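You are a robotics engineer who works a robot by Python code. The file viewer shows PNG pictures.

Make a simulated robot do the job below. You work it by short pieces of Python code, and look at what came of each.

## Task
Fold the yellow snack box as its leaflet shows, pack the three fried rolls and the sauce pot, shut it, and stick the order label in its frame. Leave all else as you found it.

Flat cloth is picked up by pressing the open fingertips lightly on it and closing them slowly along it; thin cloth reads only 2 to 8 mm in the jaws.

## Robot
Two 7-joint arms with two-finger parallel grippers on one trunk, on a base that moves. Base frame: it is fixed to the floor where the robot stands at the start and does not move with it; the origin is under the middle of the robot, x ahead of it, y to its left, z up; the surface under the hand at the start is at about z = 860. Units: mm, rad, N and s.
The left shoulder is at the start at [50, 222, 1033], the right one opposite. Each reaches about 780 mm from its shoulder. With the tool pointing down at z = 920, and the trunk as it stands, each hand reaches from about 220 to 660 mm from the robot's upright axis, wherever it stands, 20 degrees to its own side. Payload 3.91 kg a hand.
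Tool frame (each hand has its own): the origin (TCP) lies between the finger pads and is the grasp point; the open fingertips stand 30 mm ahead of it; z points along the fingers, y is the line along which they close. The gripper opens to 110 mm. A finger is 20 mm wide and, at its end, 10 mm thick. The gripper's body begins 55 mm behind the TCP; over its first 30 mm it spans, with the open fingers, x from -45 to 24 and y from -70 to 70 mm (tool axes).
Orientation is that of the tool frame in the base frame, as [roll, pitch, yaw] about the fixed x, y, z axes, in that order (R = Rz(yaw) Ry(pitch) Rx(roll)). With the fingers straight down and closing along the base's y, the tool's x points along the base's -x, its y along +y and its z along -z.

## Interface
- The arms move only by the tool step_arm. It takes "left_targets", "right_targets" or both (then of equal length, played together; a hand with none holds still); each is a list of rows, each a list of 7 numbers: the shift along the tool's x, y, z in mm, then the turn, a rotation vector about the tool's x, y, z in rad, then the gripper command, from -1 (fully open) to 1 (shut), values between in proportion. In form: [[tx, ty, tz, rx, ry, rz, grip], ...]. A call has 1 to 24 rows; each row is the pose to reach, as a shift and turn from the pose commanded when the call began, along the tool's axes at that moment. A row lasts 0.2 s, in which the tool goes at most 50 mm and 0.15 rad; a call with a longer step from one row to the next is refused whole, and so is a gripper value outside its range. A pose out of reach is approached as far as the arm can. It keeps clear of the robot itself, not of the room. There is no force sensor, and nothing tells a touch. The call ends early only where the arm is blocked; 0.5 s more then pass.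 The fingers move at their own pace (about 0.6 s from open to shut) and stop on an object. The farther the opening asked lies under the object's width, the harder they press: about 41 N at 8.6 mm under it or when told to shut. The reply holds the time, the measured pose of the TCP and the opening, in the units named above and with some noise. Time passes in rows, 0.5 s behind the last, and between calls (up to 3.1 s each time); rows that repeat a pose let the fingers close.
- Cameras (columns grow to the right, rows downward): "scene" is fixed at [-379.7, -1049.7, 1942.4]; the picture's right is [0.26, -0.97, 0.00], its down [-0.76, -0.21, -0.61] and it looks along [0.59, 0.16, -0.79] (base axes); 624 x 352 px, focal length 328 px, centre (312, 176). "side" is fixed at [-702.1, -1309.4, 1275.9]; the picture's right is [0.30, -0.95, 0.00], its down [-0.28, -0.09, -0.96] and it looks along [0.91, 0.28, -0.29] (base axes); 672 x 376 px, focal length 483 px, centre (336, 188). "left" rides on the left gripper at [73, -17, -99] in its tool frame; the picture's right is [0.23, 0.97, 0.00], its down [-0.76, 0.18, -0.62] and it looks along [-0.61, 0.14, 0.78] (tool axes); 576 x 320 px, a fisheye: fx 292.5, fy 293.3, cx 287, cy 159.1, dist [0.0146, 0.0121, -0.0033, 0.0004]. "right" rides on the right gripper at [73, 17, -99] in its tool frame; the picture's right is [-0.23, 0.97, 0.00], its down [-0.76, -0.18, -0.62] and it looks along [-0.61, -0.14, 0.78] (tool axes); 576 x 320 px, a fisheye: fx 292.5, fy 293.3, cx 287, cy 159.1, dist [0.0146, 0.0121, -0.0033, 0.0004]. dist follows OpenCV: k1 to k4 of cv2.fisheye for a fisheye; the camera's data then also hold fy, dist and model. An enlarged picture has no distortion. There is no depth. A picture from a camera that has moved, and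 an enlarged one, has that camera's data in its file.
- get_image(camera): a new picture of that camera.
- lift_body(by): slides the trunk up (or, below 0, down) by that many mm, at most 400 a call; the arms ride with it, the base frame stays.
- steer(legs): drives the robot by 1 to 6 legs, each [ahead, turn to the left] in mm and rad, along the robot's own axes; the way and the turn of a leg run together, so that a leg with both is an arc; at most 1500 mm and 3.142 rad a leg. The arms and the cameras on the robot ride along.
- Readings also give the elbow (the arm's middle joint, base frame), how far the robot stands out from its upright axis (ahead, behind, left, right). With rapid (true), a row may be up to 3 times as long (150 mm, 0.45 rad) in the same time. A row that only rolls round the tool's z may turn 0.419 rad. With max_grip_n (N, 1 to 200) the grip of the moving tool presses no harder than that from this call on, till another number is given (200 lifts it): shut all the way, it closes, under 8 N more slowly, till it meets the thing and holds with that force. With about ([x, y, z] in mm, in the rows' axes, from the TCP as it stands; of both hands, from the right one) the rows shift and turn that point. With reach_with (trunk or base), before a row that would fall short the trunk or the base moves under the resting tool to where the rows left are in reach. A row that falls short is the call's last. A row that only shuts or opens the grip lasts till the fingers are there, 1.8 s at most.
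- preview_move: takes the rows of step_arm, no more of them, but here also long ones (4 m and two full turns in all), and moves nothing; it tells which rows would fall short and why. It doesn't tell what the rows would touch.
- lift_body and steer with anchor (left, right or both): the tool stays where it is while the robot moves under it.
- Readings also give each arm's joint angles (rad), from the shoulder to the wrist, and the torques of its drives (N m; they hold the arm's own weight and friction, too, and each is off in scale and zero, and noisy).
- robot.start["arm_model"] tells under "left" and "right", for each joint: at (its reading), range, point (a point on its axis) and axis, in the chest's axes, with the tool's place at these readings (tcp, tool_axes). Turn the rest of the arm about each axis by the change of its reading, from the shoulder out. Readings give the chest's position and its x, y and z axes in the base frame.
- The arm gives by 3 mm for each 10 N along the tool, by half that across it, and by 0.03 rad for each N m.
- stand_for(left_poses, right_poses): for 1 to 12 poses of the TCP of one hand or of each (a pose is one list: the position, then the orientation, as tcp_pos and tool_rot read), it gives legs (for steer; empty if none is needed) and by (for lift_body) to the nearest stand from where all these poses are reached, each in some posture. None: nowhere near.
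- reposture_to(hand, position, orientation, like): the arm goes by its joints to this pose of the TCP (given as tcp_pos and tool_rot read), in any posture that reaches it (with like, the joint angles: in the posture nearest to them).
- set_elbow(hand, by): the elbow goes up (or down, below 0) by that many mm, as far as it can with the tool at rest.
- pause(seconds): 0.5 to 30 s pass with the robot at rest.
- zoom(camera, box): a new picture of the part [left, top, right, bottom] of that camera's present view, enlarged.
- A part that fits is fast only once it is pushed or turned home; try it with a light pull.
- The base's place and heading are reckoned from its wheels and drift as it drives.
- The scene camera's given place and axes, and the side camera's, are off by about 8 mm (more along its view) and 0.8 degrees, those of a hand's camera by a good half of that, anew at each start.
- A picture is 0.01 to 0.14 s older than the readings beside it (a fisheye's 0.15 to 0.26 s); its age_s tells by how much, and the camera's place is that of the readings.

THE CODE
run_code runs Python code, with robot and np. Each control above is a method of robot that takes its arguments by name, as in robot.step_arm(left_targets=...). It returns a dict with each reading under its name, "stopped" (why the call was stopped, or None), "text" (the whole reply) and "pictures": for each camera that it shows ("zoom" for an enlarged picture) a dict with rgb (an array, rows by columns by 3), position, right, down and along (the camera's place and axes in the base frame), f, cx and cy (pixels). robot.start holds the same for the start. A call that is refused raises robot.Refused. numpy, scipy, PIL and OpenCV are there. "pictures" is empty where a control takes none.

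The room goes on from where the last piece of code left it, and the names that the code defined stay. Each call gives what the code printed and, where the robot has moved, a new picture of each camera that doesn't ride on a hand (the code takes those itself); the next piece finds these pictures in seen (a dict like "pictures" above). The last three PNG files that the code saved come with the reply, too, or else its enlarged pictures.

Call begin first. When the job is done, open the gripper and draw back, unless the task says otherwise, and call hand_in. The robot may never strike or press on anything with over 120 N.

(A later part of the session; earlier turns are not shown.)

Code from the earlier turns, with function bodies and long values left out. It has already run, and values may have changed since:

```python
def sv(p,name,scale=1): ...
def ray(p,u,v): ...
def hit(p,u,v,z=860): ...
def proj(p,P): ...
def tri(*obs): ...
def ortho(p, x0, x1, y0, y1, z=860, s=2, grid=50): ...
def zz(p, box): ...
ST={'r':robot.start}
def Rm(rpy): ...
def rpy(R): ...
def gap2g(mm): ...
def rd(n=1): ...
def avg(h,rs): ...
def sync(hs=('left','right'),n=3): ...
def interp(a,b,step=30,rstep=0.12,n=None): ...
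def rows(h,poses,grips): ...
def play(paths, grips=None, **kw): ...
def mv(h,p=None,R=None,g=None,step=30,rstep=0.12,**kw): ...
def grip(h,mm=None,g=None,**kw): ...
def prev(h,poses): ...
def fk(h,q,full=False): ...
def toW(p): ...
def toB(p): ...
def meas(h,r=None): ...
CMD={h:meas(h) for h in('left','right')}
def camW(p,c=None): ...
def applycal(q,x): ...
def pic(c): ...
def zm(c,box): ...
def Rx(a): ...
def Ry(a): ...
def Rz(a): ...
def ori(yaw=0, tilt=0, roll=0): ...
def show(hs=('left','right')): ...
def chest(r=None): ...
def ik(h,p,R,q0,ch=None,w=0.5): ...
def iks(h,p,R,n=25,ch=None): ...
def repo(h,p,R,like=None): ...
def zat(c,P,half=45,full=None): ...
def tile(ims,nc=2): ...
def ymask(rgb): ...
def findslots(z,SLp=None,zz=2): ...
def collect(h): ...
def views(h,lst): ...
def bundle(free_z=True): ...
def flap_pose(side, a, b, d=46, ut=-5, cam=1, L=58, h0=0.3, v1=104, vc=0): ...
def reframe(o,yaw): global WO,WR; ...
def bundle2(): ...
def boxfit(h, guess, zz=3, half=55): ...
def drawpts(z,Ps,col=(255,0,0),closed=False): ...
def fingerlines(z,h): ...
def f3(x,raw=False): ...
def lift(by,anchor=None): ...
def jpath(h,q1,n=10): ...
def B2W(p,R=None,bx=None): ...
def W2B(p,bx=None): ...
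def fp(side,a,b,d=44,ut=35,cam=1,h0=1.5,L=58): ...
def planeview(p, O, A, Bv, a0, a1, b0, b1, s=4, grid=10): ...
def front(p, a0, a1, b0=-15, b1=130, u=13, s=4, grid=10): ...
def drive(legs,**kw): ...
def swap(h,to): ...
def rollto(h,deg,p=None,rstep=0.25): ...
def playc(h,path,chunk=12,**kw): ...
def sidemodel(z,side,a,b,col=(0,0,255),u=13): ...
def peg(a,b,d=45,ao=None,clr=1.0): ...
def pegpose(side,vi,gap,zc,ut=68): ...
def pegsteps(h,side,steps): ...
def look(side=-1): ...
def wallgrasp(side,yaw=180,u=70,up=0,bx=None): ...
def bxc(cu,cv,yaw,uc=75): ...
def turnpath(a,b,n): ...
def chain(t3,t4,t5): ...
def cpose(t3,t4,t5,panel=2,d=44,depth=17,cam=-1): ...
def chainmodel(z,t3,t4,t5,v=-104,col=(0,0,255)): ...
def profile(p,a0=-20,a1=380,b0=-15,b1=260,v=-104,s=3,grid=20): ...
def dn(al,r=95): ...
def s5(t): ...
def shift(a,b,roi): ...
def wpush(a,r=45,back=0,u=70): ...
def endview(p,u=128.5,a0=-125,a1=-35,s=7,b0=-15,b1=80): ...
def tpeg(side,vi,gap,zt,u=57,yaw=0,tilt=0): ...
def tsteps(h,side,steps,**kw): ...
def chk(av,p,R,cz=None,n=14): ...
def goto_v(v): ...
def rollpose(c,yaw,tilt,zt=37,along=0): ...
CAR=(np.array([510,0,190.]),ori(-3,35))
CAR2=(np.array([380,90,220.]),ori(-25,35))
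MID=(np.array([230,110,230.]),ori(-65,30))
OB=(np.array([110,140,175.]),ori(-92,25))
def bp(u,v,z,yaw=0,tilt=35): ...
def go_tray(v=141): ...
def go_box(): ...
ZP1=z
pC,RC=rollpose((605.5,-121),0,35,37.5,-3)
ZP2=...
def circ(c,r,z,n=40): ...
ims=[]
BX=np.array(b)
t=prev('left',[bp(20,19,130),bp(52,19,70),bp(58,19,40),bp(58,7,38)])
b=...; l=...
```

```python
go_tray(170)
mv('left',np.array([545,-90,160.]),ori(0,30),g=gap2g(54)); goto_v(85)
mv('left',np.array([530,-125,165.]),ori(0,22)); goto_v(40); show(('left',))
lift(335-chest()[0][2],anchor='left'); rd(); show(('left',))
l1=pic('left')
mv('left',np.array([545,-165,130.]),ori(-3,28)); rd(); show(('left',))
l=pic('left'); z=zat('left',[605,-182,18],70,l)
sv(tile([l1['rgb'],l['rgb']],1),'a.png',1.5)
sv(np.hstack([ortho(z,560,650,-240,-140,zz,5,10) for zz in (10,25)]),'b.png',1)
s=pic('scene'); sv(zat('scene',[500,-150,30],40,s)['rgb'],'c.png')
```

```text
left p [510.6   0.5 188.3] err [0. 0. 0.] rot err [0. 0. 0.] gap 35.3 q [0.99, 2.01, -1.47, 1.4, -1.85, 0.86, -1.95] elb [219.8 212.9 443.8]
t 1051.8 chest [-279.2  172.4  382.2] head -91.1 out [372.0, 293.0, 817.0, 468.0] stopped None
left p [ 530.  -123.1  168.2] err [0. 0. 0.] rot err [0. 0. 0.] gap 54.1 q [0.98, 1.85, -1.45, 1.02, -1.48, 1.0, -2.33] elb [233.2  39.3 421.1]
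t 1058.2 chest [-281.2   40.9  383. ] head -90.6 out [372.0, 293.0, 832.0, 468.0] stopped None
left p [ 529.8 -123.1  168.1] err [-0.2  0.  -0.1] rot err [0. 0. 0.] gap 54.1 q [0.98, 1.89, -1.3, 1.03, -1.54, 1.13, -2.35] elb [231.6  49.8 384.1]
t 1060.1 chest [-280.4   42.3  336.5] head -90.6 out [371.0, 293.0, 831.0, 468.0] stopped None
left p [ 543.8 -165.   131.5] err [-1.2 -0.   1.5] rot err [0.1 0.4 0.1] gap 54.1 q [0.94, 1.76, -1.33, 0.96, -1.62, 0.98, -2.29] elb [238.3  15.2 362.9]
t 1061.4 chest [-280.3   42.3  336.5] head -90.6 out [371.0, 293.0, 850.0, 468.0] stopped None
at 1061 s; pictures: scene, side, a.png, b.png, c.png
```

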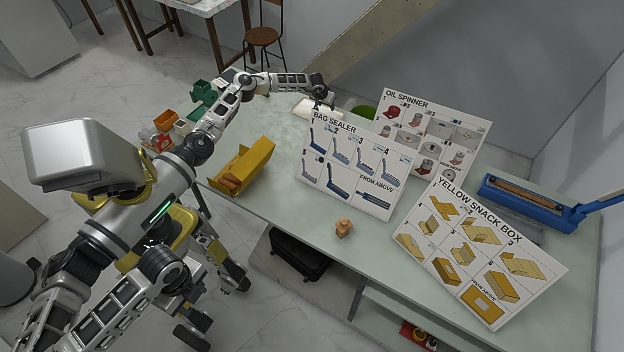

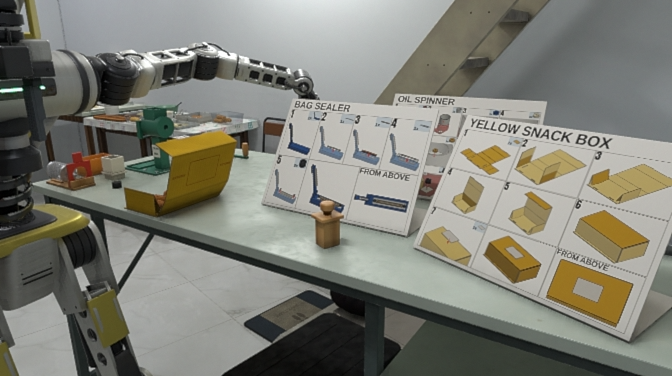

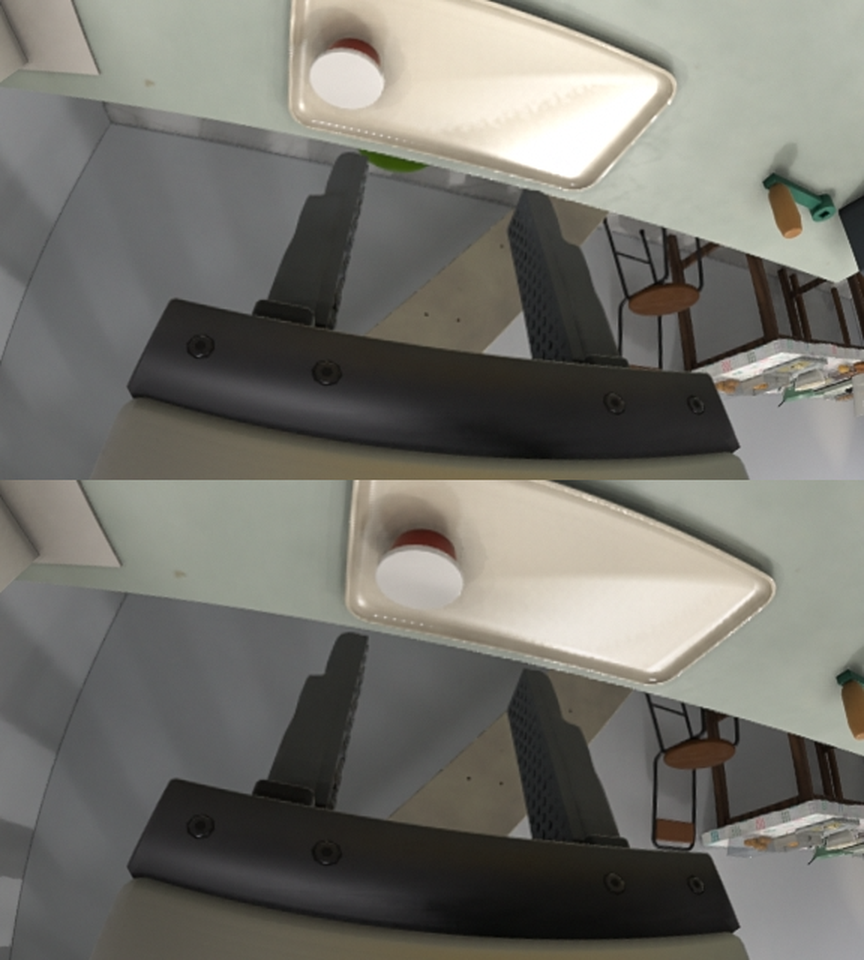

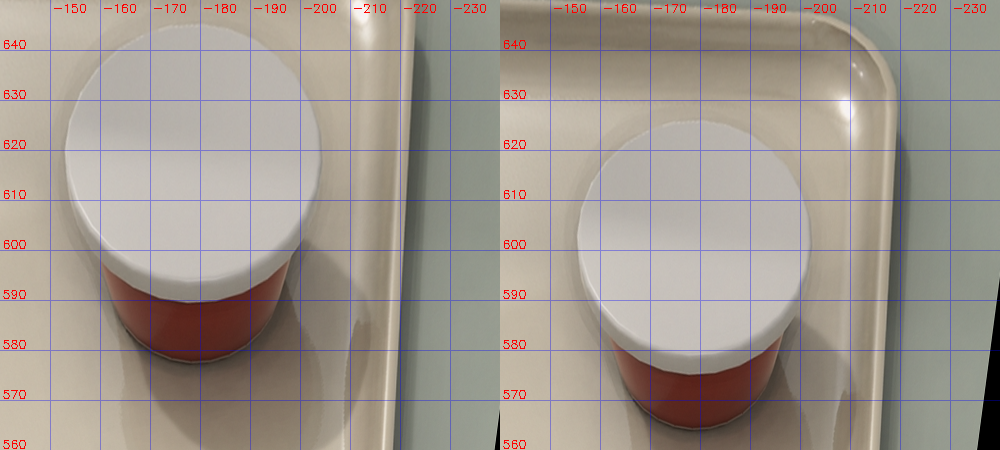

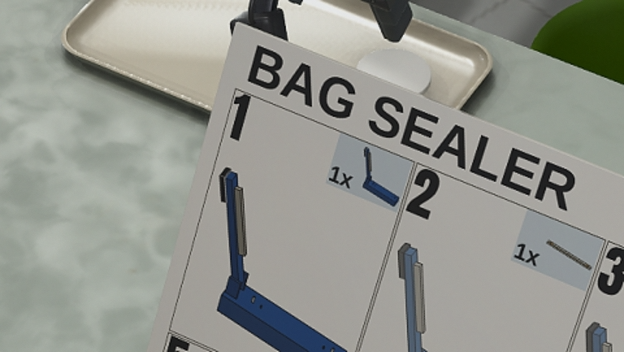

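```python
RP=ori(-4,34); pP=np.array([602.5,-177.5,23])-RP[:,2]*21
print(pP)
t=prev('left',interp(CMD['left'],(pP+[-8,0,50],RP))+interp((pP+[-8,0,50],RP),(pP,RP),15)); print(t[:300])
if 'short' not in t:
    mv('left',pP+[-8,0,50],RP); mv('left',pP+[-3,0,22],RP,step=12); rd(); show(('left',))
    e=meas('left')[0]-CMD['left'][0]
    a=pic('left')
    mv('left',pP-e*[1,1,0.5],RP,step=6); rd(); show(('left',))
    b=pic('left')
    sv(tile([a['rgb'],b['rgb']],1),'a.png',1.5)
    z=zat('left',[602,-179,15],70,b); drawpts(z,circ((602.5,-178.8),23.2,25)); sv(z['rgb'],'b.png')
```

```text
[ 590.8 -176.7   40.4]
every row is in reach
left p [ 586.5 -175.8   64.9] err [-1.3  0.9  2.5] rot err [ 0.2  0.1 -0.1] gap 54.1 q [0.84, 1.5, -1.43, 0.55, -1.46, 0.73, -2.45] elb [236.4 -42.  313.2]
t 1064.3 chest [-280.4   42.3  336.5] head -90.6 out [371.0, 293.0, 895.0, 468.0] stopped None
left p [ 590.6 -176.2   42.1] err [-1.5  1.3  2.9] rot err [ 0.2  0.1 -0.1] gap 54.1 q [0.78, 1.37, -1.41, 0.34, -1.34, 0.7, -2.59] elb [229.  -67.7 283.4]
t 1066.1 chest [-280.4   42.3  336.5] head -90.6 out [371.0, 293.0, 900.0, 468.0] stopped None
at 1066 s; pictures: scene, side, a.png, b.png
```

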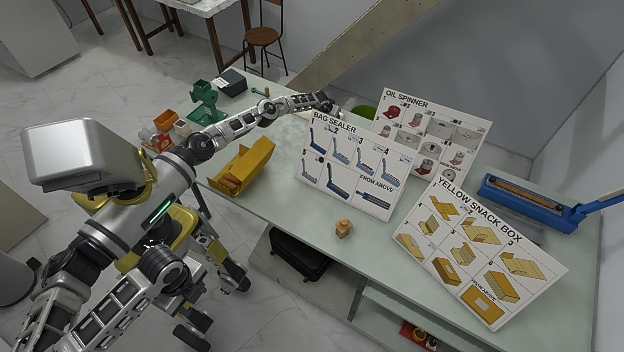

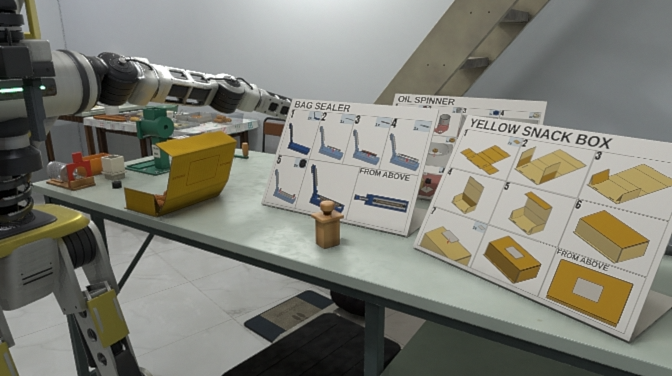

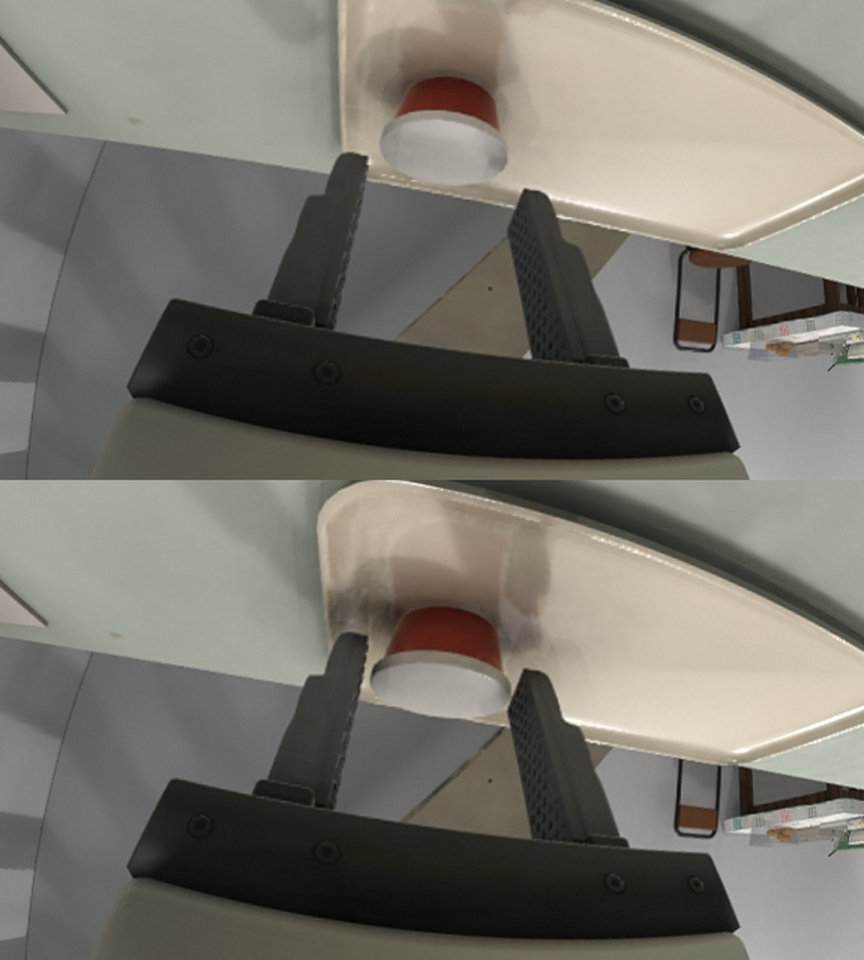

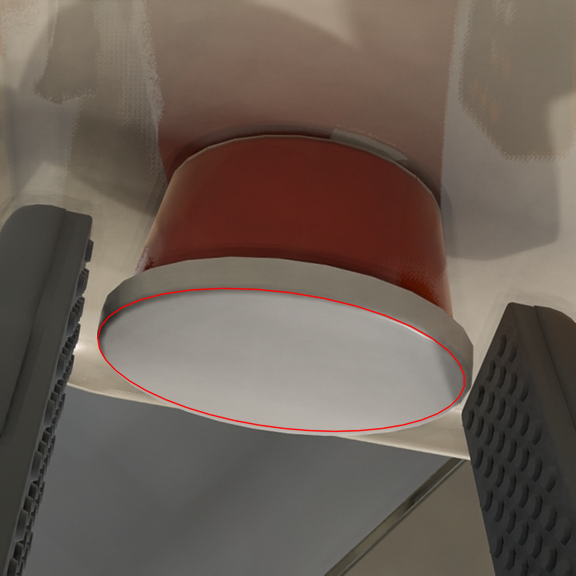

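```python
mv('left',CMD['left'][0]+[0,-1,-2.5],RP,step=2); rd(); show(('left',))
grip('left',g=1,max_grip_n=8); rd(2); show(('left',)); PG=meas('left')
a=pic('left')
mv('left',CMD['left'][0]+[-4,0,22],RP,step=6); rd(2); show(('left',))
b=pic('left')
sv(tile([a['rgb'],b['rgb']],1),'a.png',1.5)
```

```text
left p [ 591.8 -178.    38.6] err [-0.3  0.6  1.9] rot err [ 0.2  0.2 -0.2] gap 54.1 q [0.78, 1.34, -1.4, 0.29, -1.32, 0.71, -2.63] elb [222.  -73.5 275. ]
t 1067.4 chest [-280.4   42.2  336.5] head -90.6 out [371.0, 293.0, 900.0, 468.0] stopped None
left p [ 591.8 -178.    38.6] err [-0.3  0.6  1.9] rot err [ 0.2  0.2 -0.2] gap 46.4 q [0.78, 1.34, -1.4, 0.29, -1.32, 0.71, -2.63] elb [222.  -73.5 275. ]
t 1069.6 chest [-280.3   42.2  336.5] head -90.6 out [371.0, 293.0, 900.0, 468.0] stopped None
left p [ 587.  -178.7   60.2] err [-1.1 -0.1  1.5] rot err [ 0.2  0.1 -0.2] gap 46.4 q [0.83, 1.47, -1.43, 0.52, -1.45, 0.72, -2.47] elb [235.1 -46.8 304.5]
t 1071.8 chest [-280.3   42.2  336.5] head -90.6 out [371.0, 293.0, 895.0, 468.0] stopped None
at 1072 s; pictures: scene, side, a.png
```

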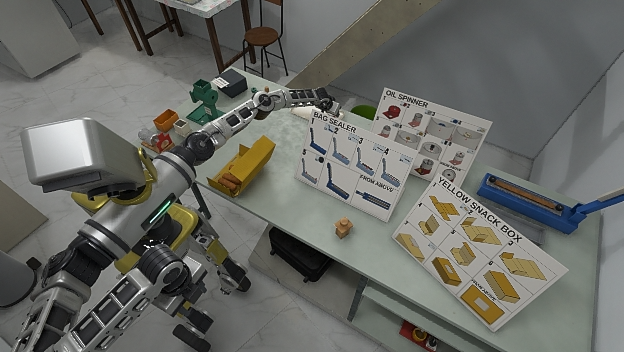

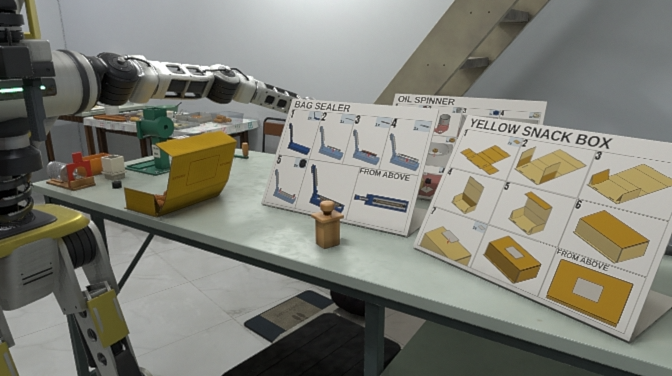

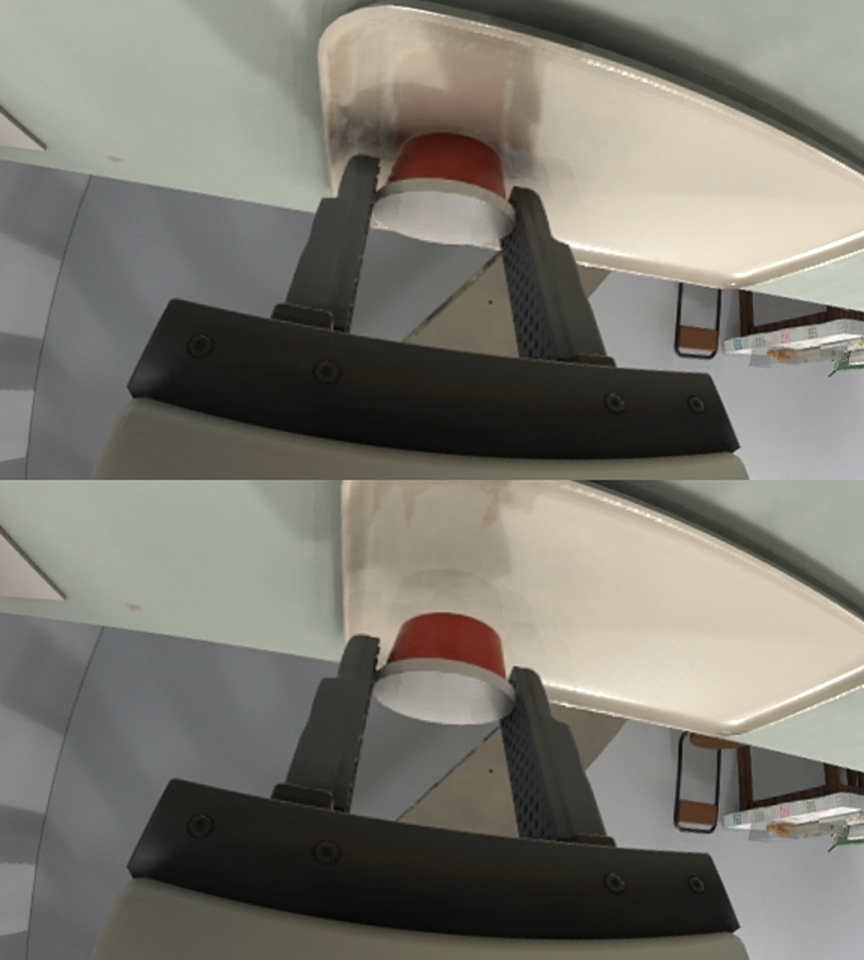

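```python
mv('left',np.array([570,-165,110.]),RP,step=15); mv('left',np.array([540,-125,160.]),ori(0,33),step=20)
lift(378-chest()[0][2],anchor='left'); goto_v(100)
mv('left',np.array([535,-70,175.]),ori(0,34),step=20); goto_v(170); mv('left',*CAR,step=20); show(('left',))
goto_v(300); mv('left',*CAR2,step=25); goto_v(490); mv('left',*MID,step=25)
OB2=(np.array([110,165,170.]),ori(-92,31))
mv('left',*OB2,step=25); rd(); show(('left',))
l=pic('left'); sv(l['rgb'],'a.png',2)
b=boxfit('left',BX)
sv(ortho(l,-10,240,-80,120,18,3,20),'b.png',1)
```

```text
left p [511.1   0.7 190.4] err [1.1 0.7 0.4] rot err [0.2 0.1 0.5] gap 46.4 q [0.84, 2.03, -1.39, 1.39, -1.77, 0.83, -1.97] elb [213.4 201.  453.7]
t 1082.0 chest [-280.3  169.4  373.6] head -91.0 out [371.0, 293.0, 819.0, 468.0] stopped None
left p [107.5 163.1 169.7] err [-2.5 -1.9 -0.3] rot err [ 0.2  0.2 -0.1] gap 46.4 q [0.75, 1.98, -1.13, 2.41, -2.0, 0.68, -2.42] elb [221.  498.3 453.4]
t 1095.3 chest [-278.8  486.2  374.7] head -90.7 out [371.0, 293.0, 568.0, 468.0] stopped None
box [110.48, 91.79, -92.78] slots [2, 3] res [-0.3  0.   0.3 -0. ]
at 1095 s; pictures: scene, side, a.png, b.png
```

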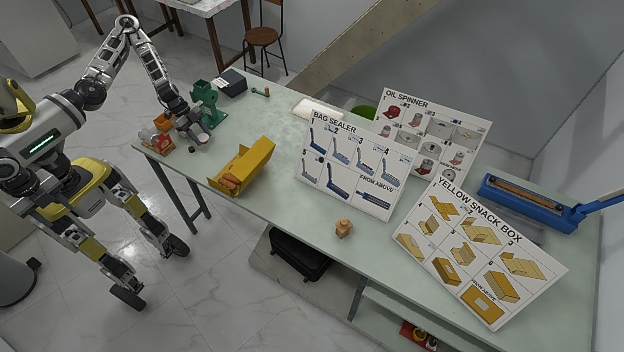

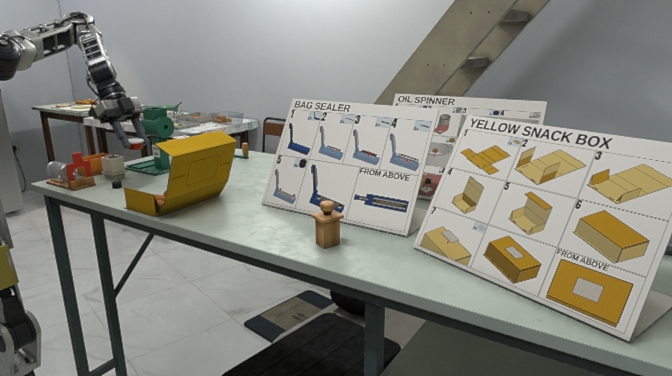

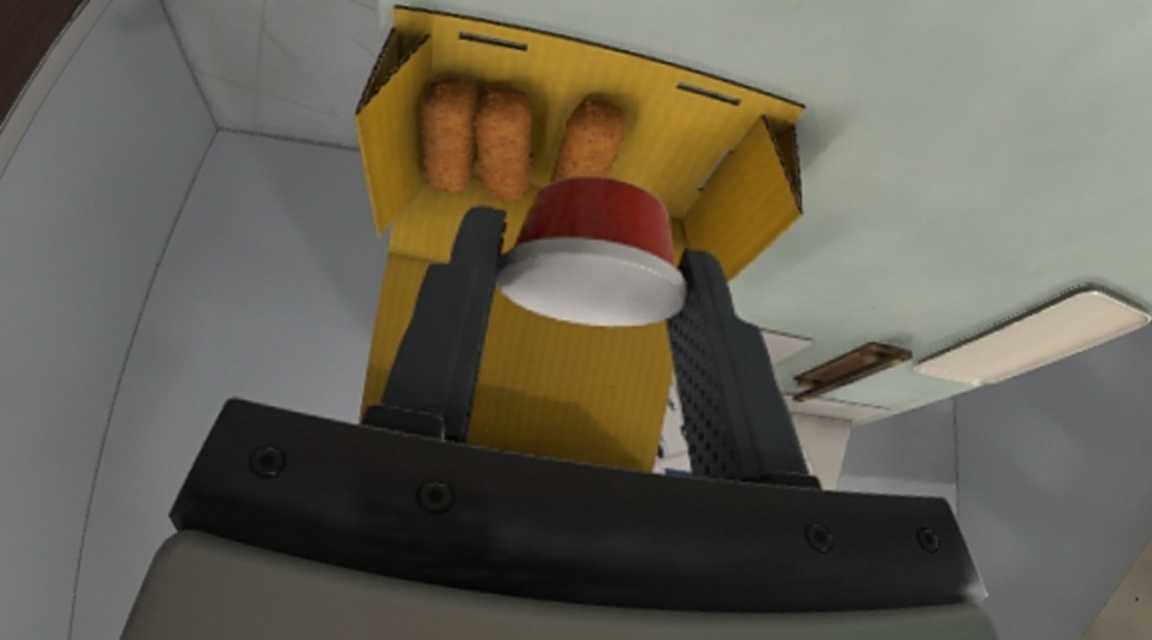

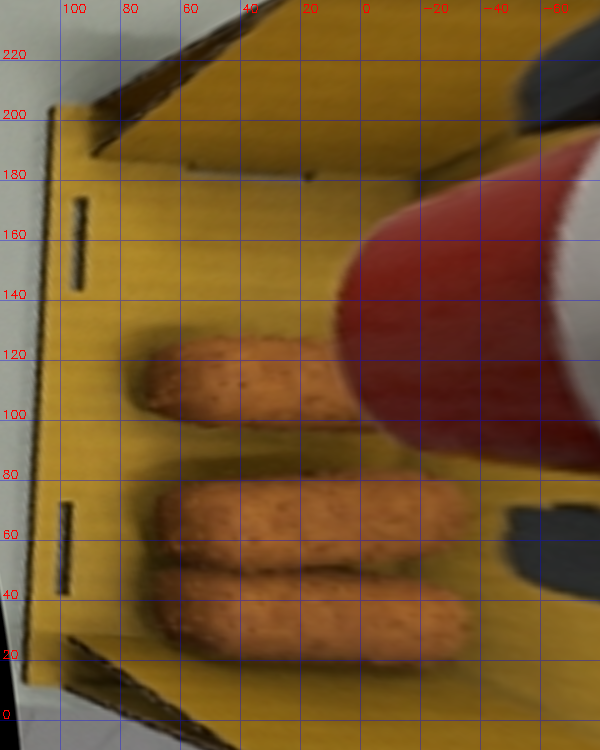

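```python
BX=np.array(b)
PT=PG[1].T@(np.array([602.5,-178.3,23.5])-PG[0]); print(PT)
def pp(u,v,z,yaw=62,tilt=32):
    R=ori(yaw,tilt); return B2W(np.array([u,v,z])-R@PT,R)
path=[pp(0,50,140),pp(55,54,85),pp(68,54,50),pp(68,54,23.5)]
t=prev('left',path); print(t[:300])
if 'short' not in t:
    mv('left',*path[0],step=25); mv('left',*path[1],step=15); mv('left',*path[2],step=10); rd(); show(('left',))
    p,R=meas('left'); print(W2B(p+R@PT),'cam',W2B(p+R@[73,-17,-99]))
    l=pic('left'); sv(l['rgb'],'a.png',2)
    sv(zat('scene',B2W([60,-10,70]),45)['rgb'],'b.png'); sv(zat('side',B2W([60,-10,70]),70)['rgb'],'c.png')
```

```text
[-0.5  0.4 18.5]
every row is in reach
left p [151.   25.7  64.3] err [-1.1 -0.4 -1.1] rot err [-0.1  0.  -0. ] gap 46.4 q [0.79, 1.12, -1.07, 1.75, -2.49, 1.45, -1.45] elb [203.8 321.2 280.6]
t 1100.9 chest [-278.8  486.2  374.7] head -90.7 out [503.0, 293.0, 551.0, 468.0] stopped None
[68.5 52.9 48.9] cam [ 25.2 -65.3 109.5]
at 1101 s; pictures: scene, side, a.png, b.png, c.png
```

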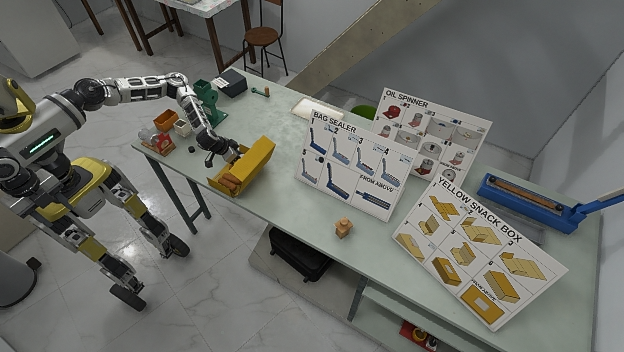

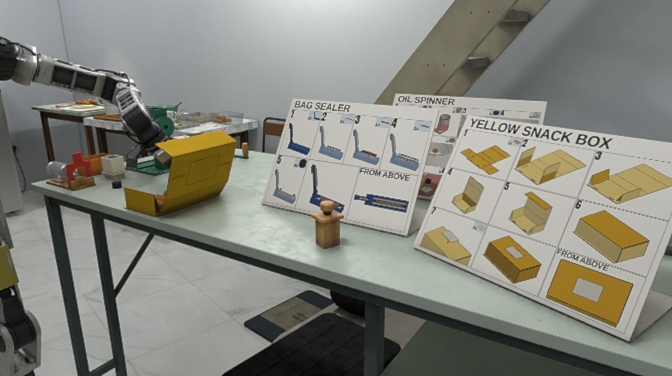

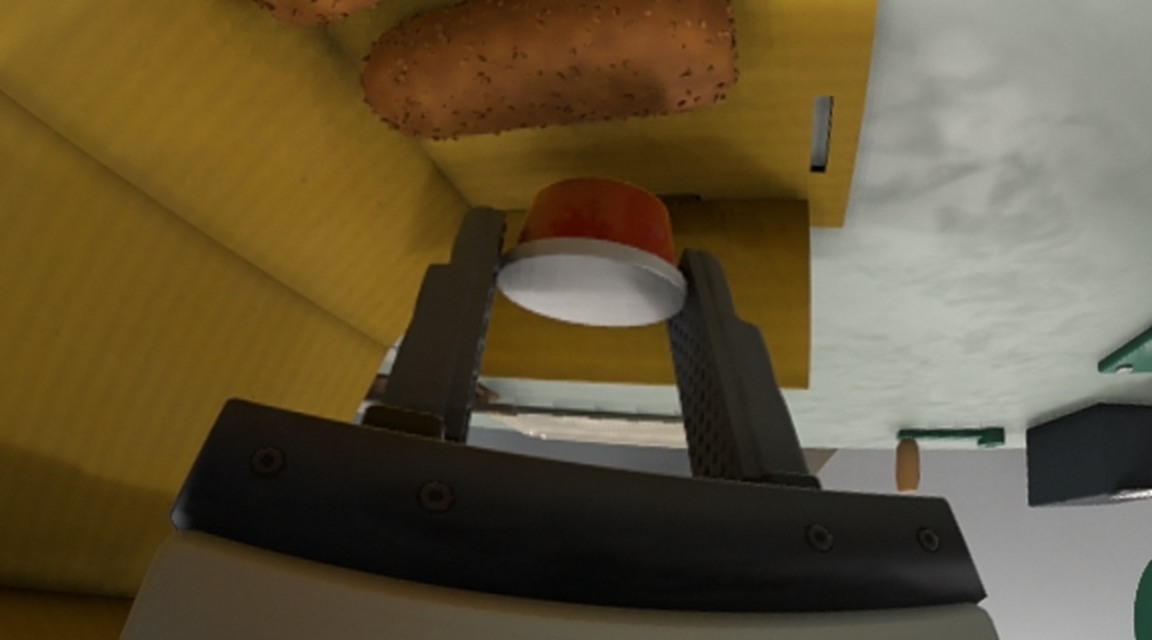

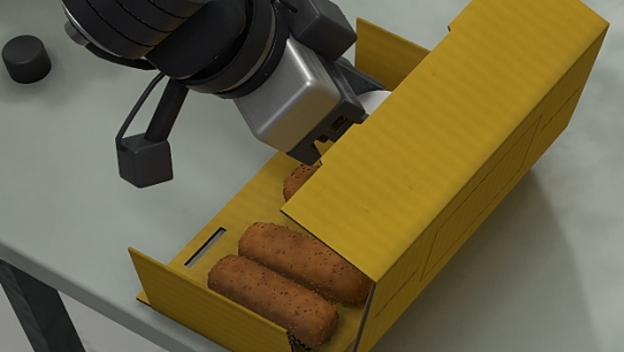

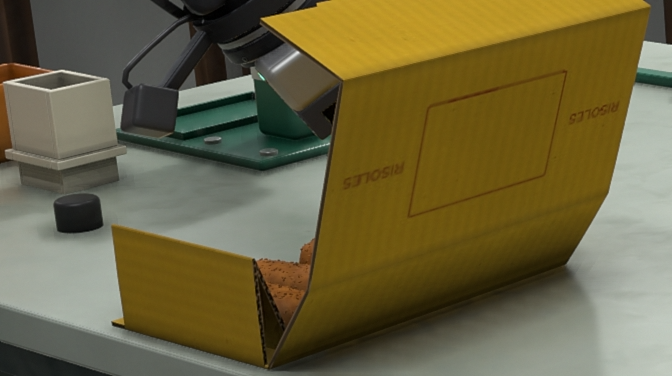

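```python
mv('left',*pp(68,55,32),step=6); mv('left',*pp(68,55,24.5),step=3); rd(); show(('left',))
p,R=meas('left'); print(W2B(p+R@PT))
a=pic('left')
grip('left',53); rd(2)
c=pic('left')
mv('left',*pp(66,54,55),step=6); mv('left',*pp(55,54,85),step=15); mv('left',*pp(0,50,140),step=20); mv('left',*OB,step=25); rd(); show(('left',))
l=pic('left'); sv(tile([a['rgb'],c['rgb'],l['rgb']],1),'a.png',1.4)
b=boxfit('left',BX)
sv(ortho(l,-10,240,-80,120,18,3,20),'b.png',1)
```

```text
left p [151.   26.2  39.3] err [-2.2  0.2 -0.6] rot err [-0.2 -0.  -0.1] gap 46.4 q [0.75, 1.09, -1.09, 1.7, -2.52, 1.4, -1.43] elb [199.7 326.  269.1]
t 1103.4 chest [-278.8  486.2  374.7] head -90.7 out [503.0, 293.0, 547.0, 468.0] stopped None
[68.  52.8 23.9]
left p [107.9 139.5 174.1] err [-2.1 -0.5 -0.9] rot err [-0.1  0.2 -0. ] gap 53.3 q [0.82, 1.82, -1.04, 2.3, -1.83, 0.93, -2.53] elb [234.9 472.4 422.6]
t 1112.6 chest [-280.   487.5  373.7] head -90.7 out [371.0, 293.0, 580.0, 468.0] stopped None
box [110.91, 90.23, -92.67] slots [2, 3] res [-0.4  0.   0.4 -0. ]
at 1113 s; pictures: scene, side, a.png, b.png
```

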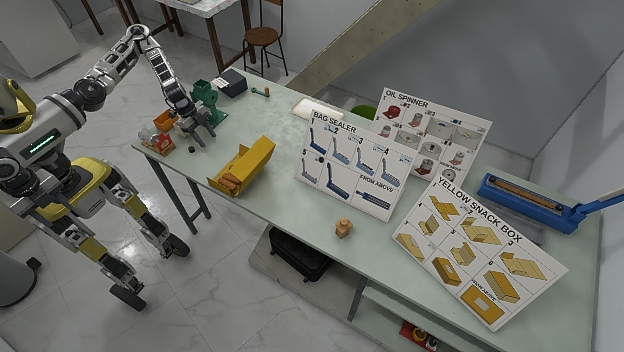

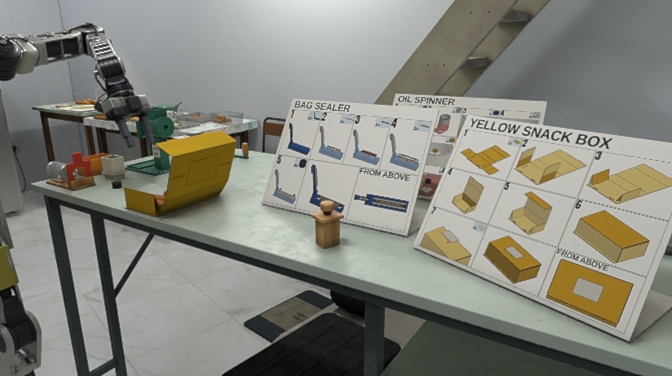

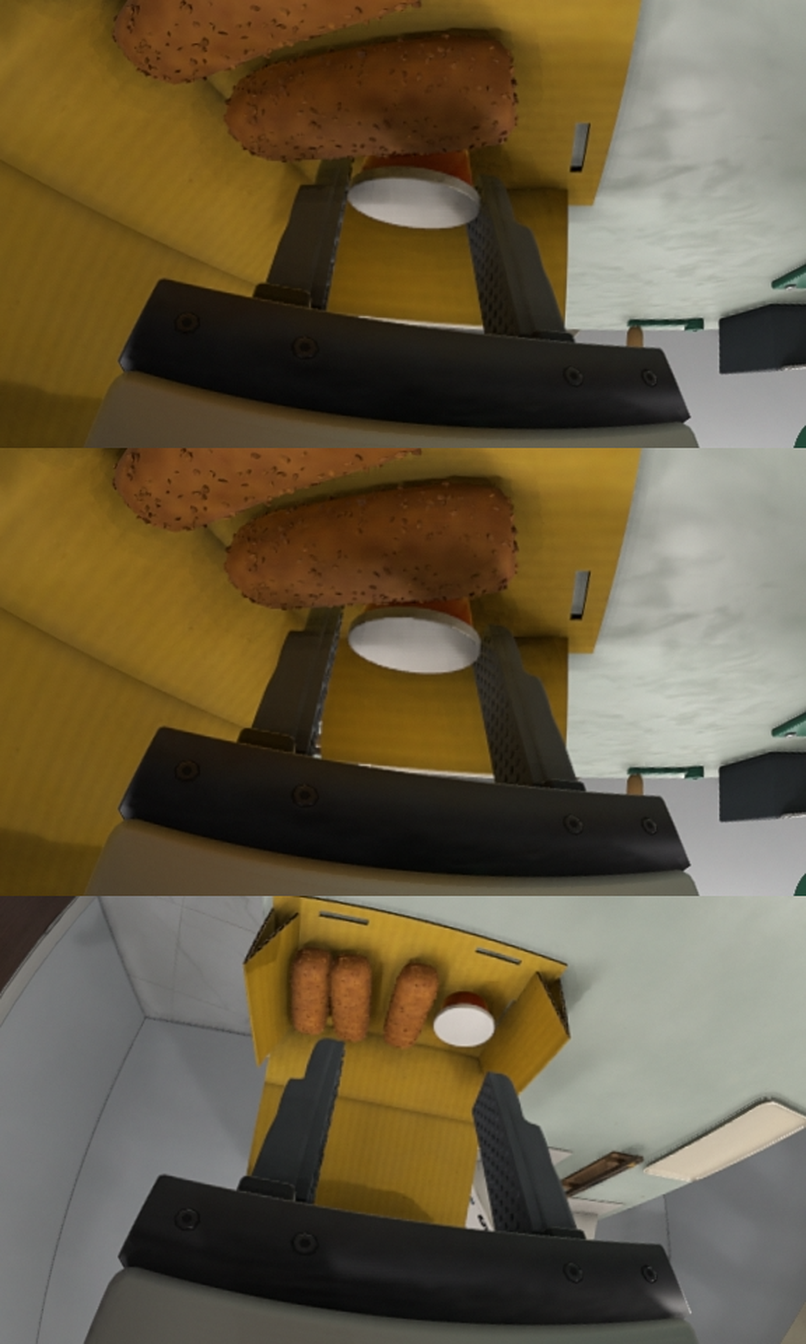

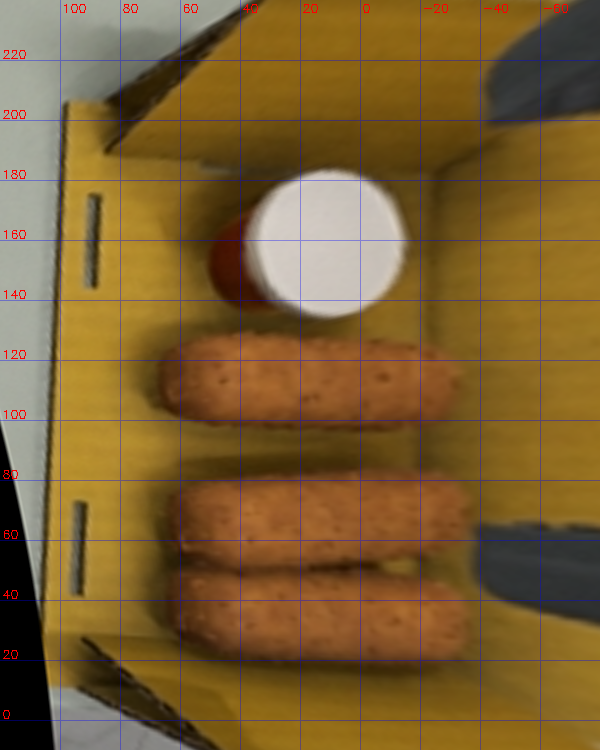

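```python
BX=np.array(b); BXN=BX.copy()
BX=np.array([116.9,118.8,-90.4])
z=zat('side',B2W([110,-60,90]),85); chainmodel(z,51,19.5,88); sv(z['rgb'],'a.png',1.5)
BX=BXN.copy()
def lidpose(t3,t4,s=20,extra=0):
    P,th=chain(t3,t4,88); d=np.array([np.cos(th[1]),np.sin(th[1])]); n=np.array([d[1],-d[0]])
    if th[1]<np.pi/2: c=P[2]+n*1.5-[0,s]
    else: c=P[2]-d*s+n*1.5
    c=c-n*extra
    return B2W([c[0]+10,0,c[1]+30],ori(0,0))
KEY=[(51,19.5),(62,27),(72,35),(78,47),(82,60),(85,72),(87,82),(89,88),(90,90)]
for k in KEY: print(k,W2B(lidpose(*k)[0]),[p.round() for p in chain(*k,88)[0][2:]])
cp,cR=chest(); q0=np.array(ST['r']['left_joint angles'])
for sv_ in (380,420,460):
    q=q0
    for p,R in [B2W([235,0,260],ori(0,0))]+[lidpose(*k) for k in KEY[::2]]:
        ch=(np.array([cp[0],sv_,cp[2]]),cR); q,e=ik('left',p,R,q,ch); print(sv_,p.round(),np.round(q,2).tolist(),round(e,1),(ch[0]+cR@fk('left',q,True)[2][3]).round())
```

```text
(51, 19.5) [221.   -0.  172.3] [array([210., 163.]), array([154., 185.])]
(62, 27) [173.2   0.  186.2] [array([162., 176.]), array([102., 179.])]
(72, 35) [131.9  -0.  186.5] [array([115., 175.]), array([ 57., 160.])]
(78, 47) [ 97.3  -0.  174.9] [array([ 75., 160.]), array([ 24., 128.])]
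(82, 60) [ 71.3  -0.  155.6] [array([ 45., 137.]), array([ 6., 91.])]
(85, 72) [ 54.4  -0.  133.7] [array([ 25., 110.]), array([ 0., 56.])]
(87, 82) [ 45.9  -0.  114. ] [array([16., 86.]), array([ 2., 28.])]
(89, 88) [ 41.8   0.  100.2] [array([12., 70.]), array([ 7., 10.])]
(90, 90) [40.5  0.  95. ] [array([10., 64.]), array([8., 4.])]
380 [ 100. -145.  260.] [1.49, 0.88, -1.16, 1.21, -1.75, 1.88, -2.9] 0.0 [159. 125. 366.]
380 [ 101. -131.  172.] [1.31, 0.96, -1.19, 1.32, -1.76, 1.69, -2.86] 0.0 [174. 147. 332.]
380 [105. -41. 187.] [1.25, 1.26, -1.17, 1.76, -1.65, 1.68, -2.71] 0.0 [219. 222. 347.]
380 [108.  19. 156.] [1.16, 1.46, -1.23, 1.99, -1.64, 1.53, -2.66] 0.0 [235. 278. 359.]
380 [109.  44. 114.] [1.08, 1.52, -1.31, 2.05, -1.7, 1.38, -2.64] 0.0 [238. 296. 362.]
380 [109.  50.  95.] [1.04, 1.52, -1.34, 2.05, -1.74, 1.32, -2.64] 0.0 [238. 297. 360.]
420 [ 100. -145.  260.] [1.7, 0.77, -1.54, 0.96, -1.57, 1.72, -2.97] 5.3 [134. 143. 405.]
420 [ 101. -131.  172.] [1.55, 0.84, -1.57, 1.07, -1.58, 1.55, -2.95] 0.0 [149. 154. 368.]
420 [105. -41. 187.] [1.57, 1.15, -1.56, 1.57, -1.57, 1.58, -2.76] 0.0 [205. 229. 373.]
420 [108.  19. 156.] [1.51, 1.34, -1.59, 1.83, -1.61, 1.5, -2.69] 0.0 [227. 281. 368.]
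420 [109.  44. 114.] [1.43, 1.4, -1.65, 1.91, -1.67, 1.37, -2.67] 0.0 [232. 299. 362.]
420 [109.  50.  95.] [1.4, 1.4, -1.68, 1.91, -1.69, 1.32, -2.66] 0.0 [232. 300. 360.]
460 [ 100. -145.  260.] [1.72, 0.66, -1.6, 0.81, -1.57, 1.64, -2.97] 24.6 [109. 165. 410.]
460 [ 101. -131.  172.] [1.57, 0.71, -1.62, 0.88, -1.57, 1.5, -2.97] 14.9 [120. 170. 373.]
460 [105. -41. 187.] [1.61, 1.02, -1.62, 1.37, -1.55, 1.56, -2.84] 0.0 [185. 236. 379.]
460 [108.  19. 156.] [1.56, 1.22, -1.64, 1.66, -1.58, 1.48, -2.74] 0.0 [214. 286. 371.]
460 [109.  44. 114.] [1.48, 1.28, -1.69, 1.75, -1.63, 1.37, -2.71] 0.0 [221. 304. 362.]
460 [109.  50.  95.] [1.45, 1.28, -1.71, 1.75, -1.65, 1.32, -2.7] 0.0 [221. 306. 358.]
at 1113 s; pictures: a.png
```

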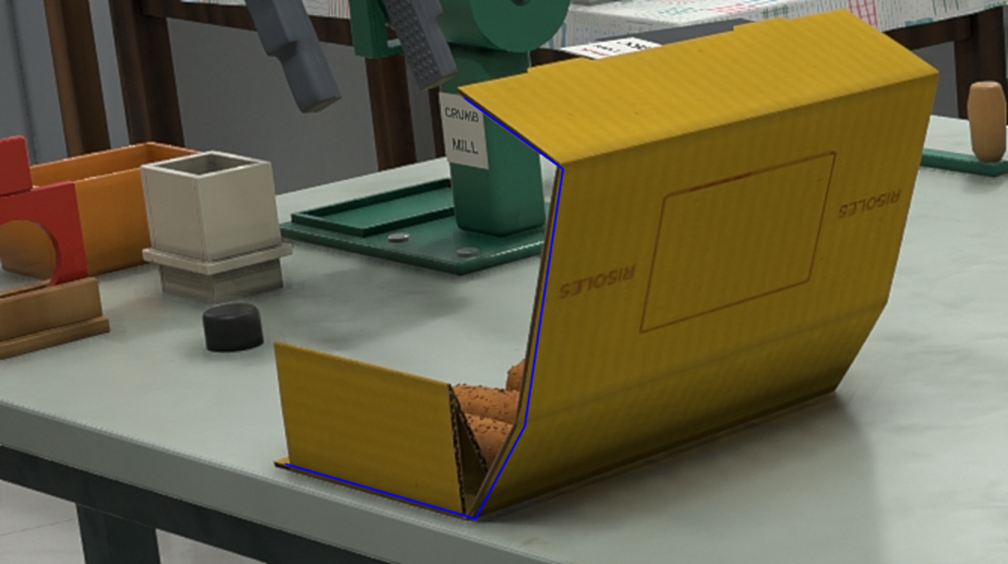

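```python
mv('left',np.array([108,100,245.]),ori(-90,15),g=gap2g(100)); mv('left',np.array([106,10,250.]),ori(-90,10))
goto_v(360); show(('left',))
P0=B2W([236,0,250],ori(0,0)); P1=B2W([236,0,175],ori(0,0))
t=prev('left',interp(CMD['left'],P0)+interp(P0,P1)+[lidpose(*k) for k in KEY]); print(t[:400])
if 'short' not in t:
    mv('left',*P0,step=25); rd(); show(('left',))
    l=pic('left'); chainmodel(l,51,19.5,88,v=-104); chainmodel(l,51,19.5,88,v=104); sv(l['rgb'],'a.png',2)
```

```text
left p [103.8  12.  248.5] err [0. 0. 0.] rot err [0. 0. 0.] gap 100.3 q [0.93, 1.59, -0.71, 2.13, -1.53, 1.6, -2.59] elb [243.1 294.2 383.4]
t 1117.9 chest [-279.8  359.5  374.5] head -90.7 out [383.0, 293.0, 581.0, 468.0] stopped None
every row is in reach
left p [  99.7 -144.4  250.4] err [-0.2  1.1  0.4] rot err [-0.3  0.2 -0.1] gap 100.3 q [1.42, 0.94, -1.1, 1.32, -1.75, 1.88, -2.86] elb [172.  121.1 354.9]
t 1120.3 chest [-280.6  361.8  374.8] head -90.7 out [552.0, 293.0, 519.0, 468.0] stopped None
at 1120 s; pictures: scene, side, a.png
```

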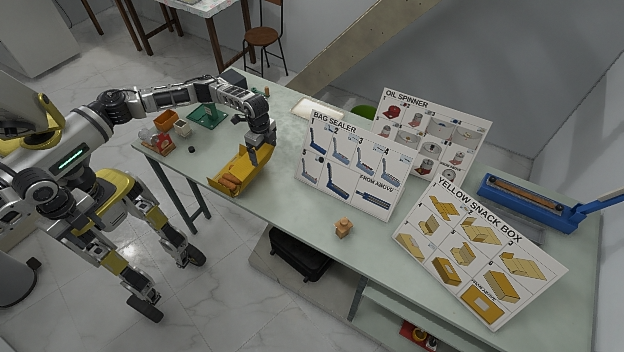

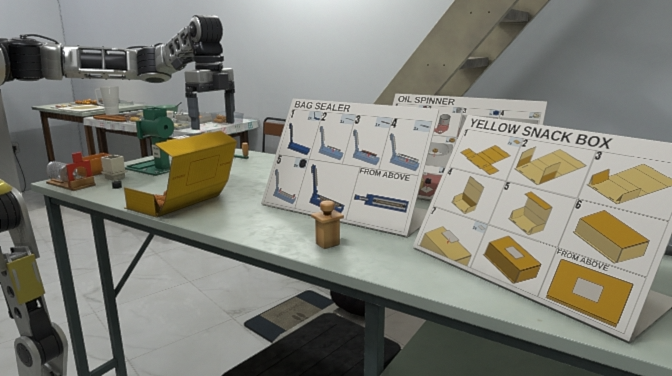

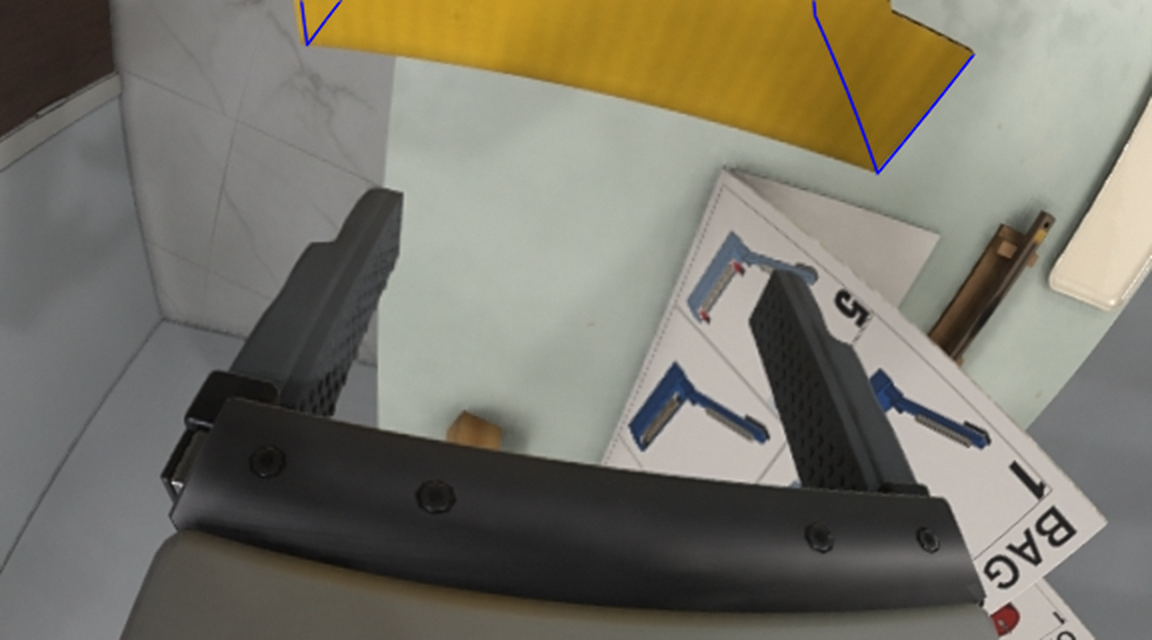

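```python
BXO=np.array([116.9,118.8,-90.4])
def sideview(t=None,half=85,P=(110,-60,90),bx=None):
    global BX
    sav=BX; BX=BXO if bx is None else bx
    z=zat('side',B2W(P),half)
    if t is not None: chainmodel(z,*t)
    BX=sav; return z['rgb']
mv('left',*P1,step=20); mv('left',*lidpose(51,19.5),step=6)
ims=[]
mv('left',*lidpose(56,23),step=5); rd(); ims.append(sideview((56,23,88)))
mv('left',*lidpose(62,27),step=5); rd(); ims.append(sideview((62,27,88)))
sv(tile(ims,1),'a.png',1.4); show(('left',))
```

```text
left p [102.3 -82.8 187.5] err [-0.5 -0.   1.3] rot err [-0.3  0.2 -0.2] gap 100.3 q [1.23, 1.18, -1.14, 1.66, -1.69, 1.69, -2.75] elb [207.7 185.8 341.4]
t 1127.3 chest [-280.7  360.8  381.2] head -90.7 out [489.0, 293.0, 555.0, 469.0] stopped None
at 1127 s; pictures: scene, side, a.png
```

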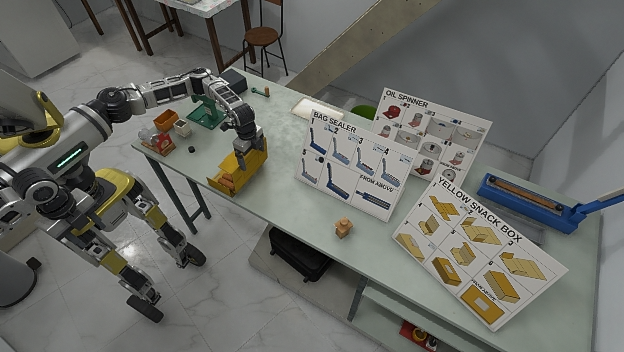

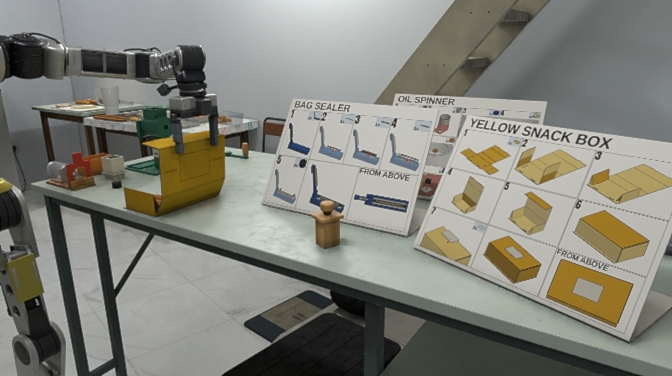

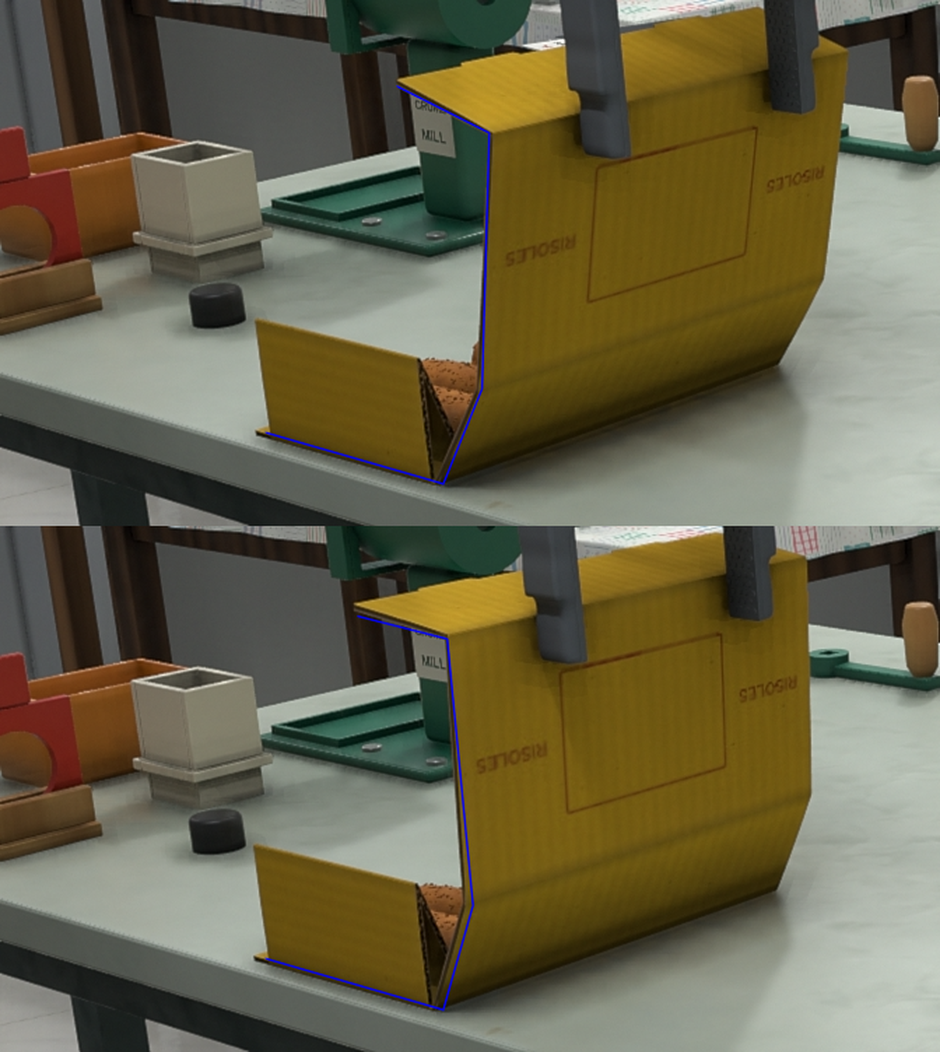

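```python
def sweep(a,b,n):
    ks=[np.array(a)+(np.array(b)-np.array(a))*i/n for i in range(1,n+1)]
    play({'left':[lidpose(*k) for k in ks]})
ims=[]
sweep((62,27),(72,35),8); rd(); ims.append(sideview((72,35,88),P=(90,-60,90)))
sv(ims[0],'a.png',1.4); sv(pic('left')['rgb'],'b.png',1.5); show(('left',))
```

```text
left p [104.6 -41.6 187.2] err [-0.2 -0.1  0.7] rot err [-0.3  0.2 -0.2] gap 100.3 q [1.18, 1.31, -1.13, 1.83, -1.65, 1.65, -2.7] elb [225.2 219.5 353.8]
t 1129.7 chest [-280.7  360.8  381.2] head -90.7 out [448.0, 293.0, 569.0, 469.0] stopped None
at 1130 s; pictures: scene, side, a.png, b.png
```

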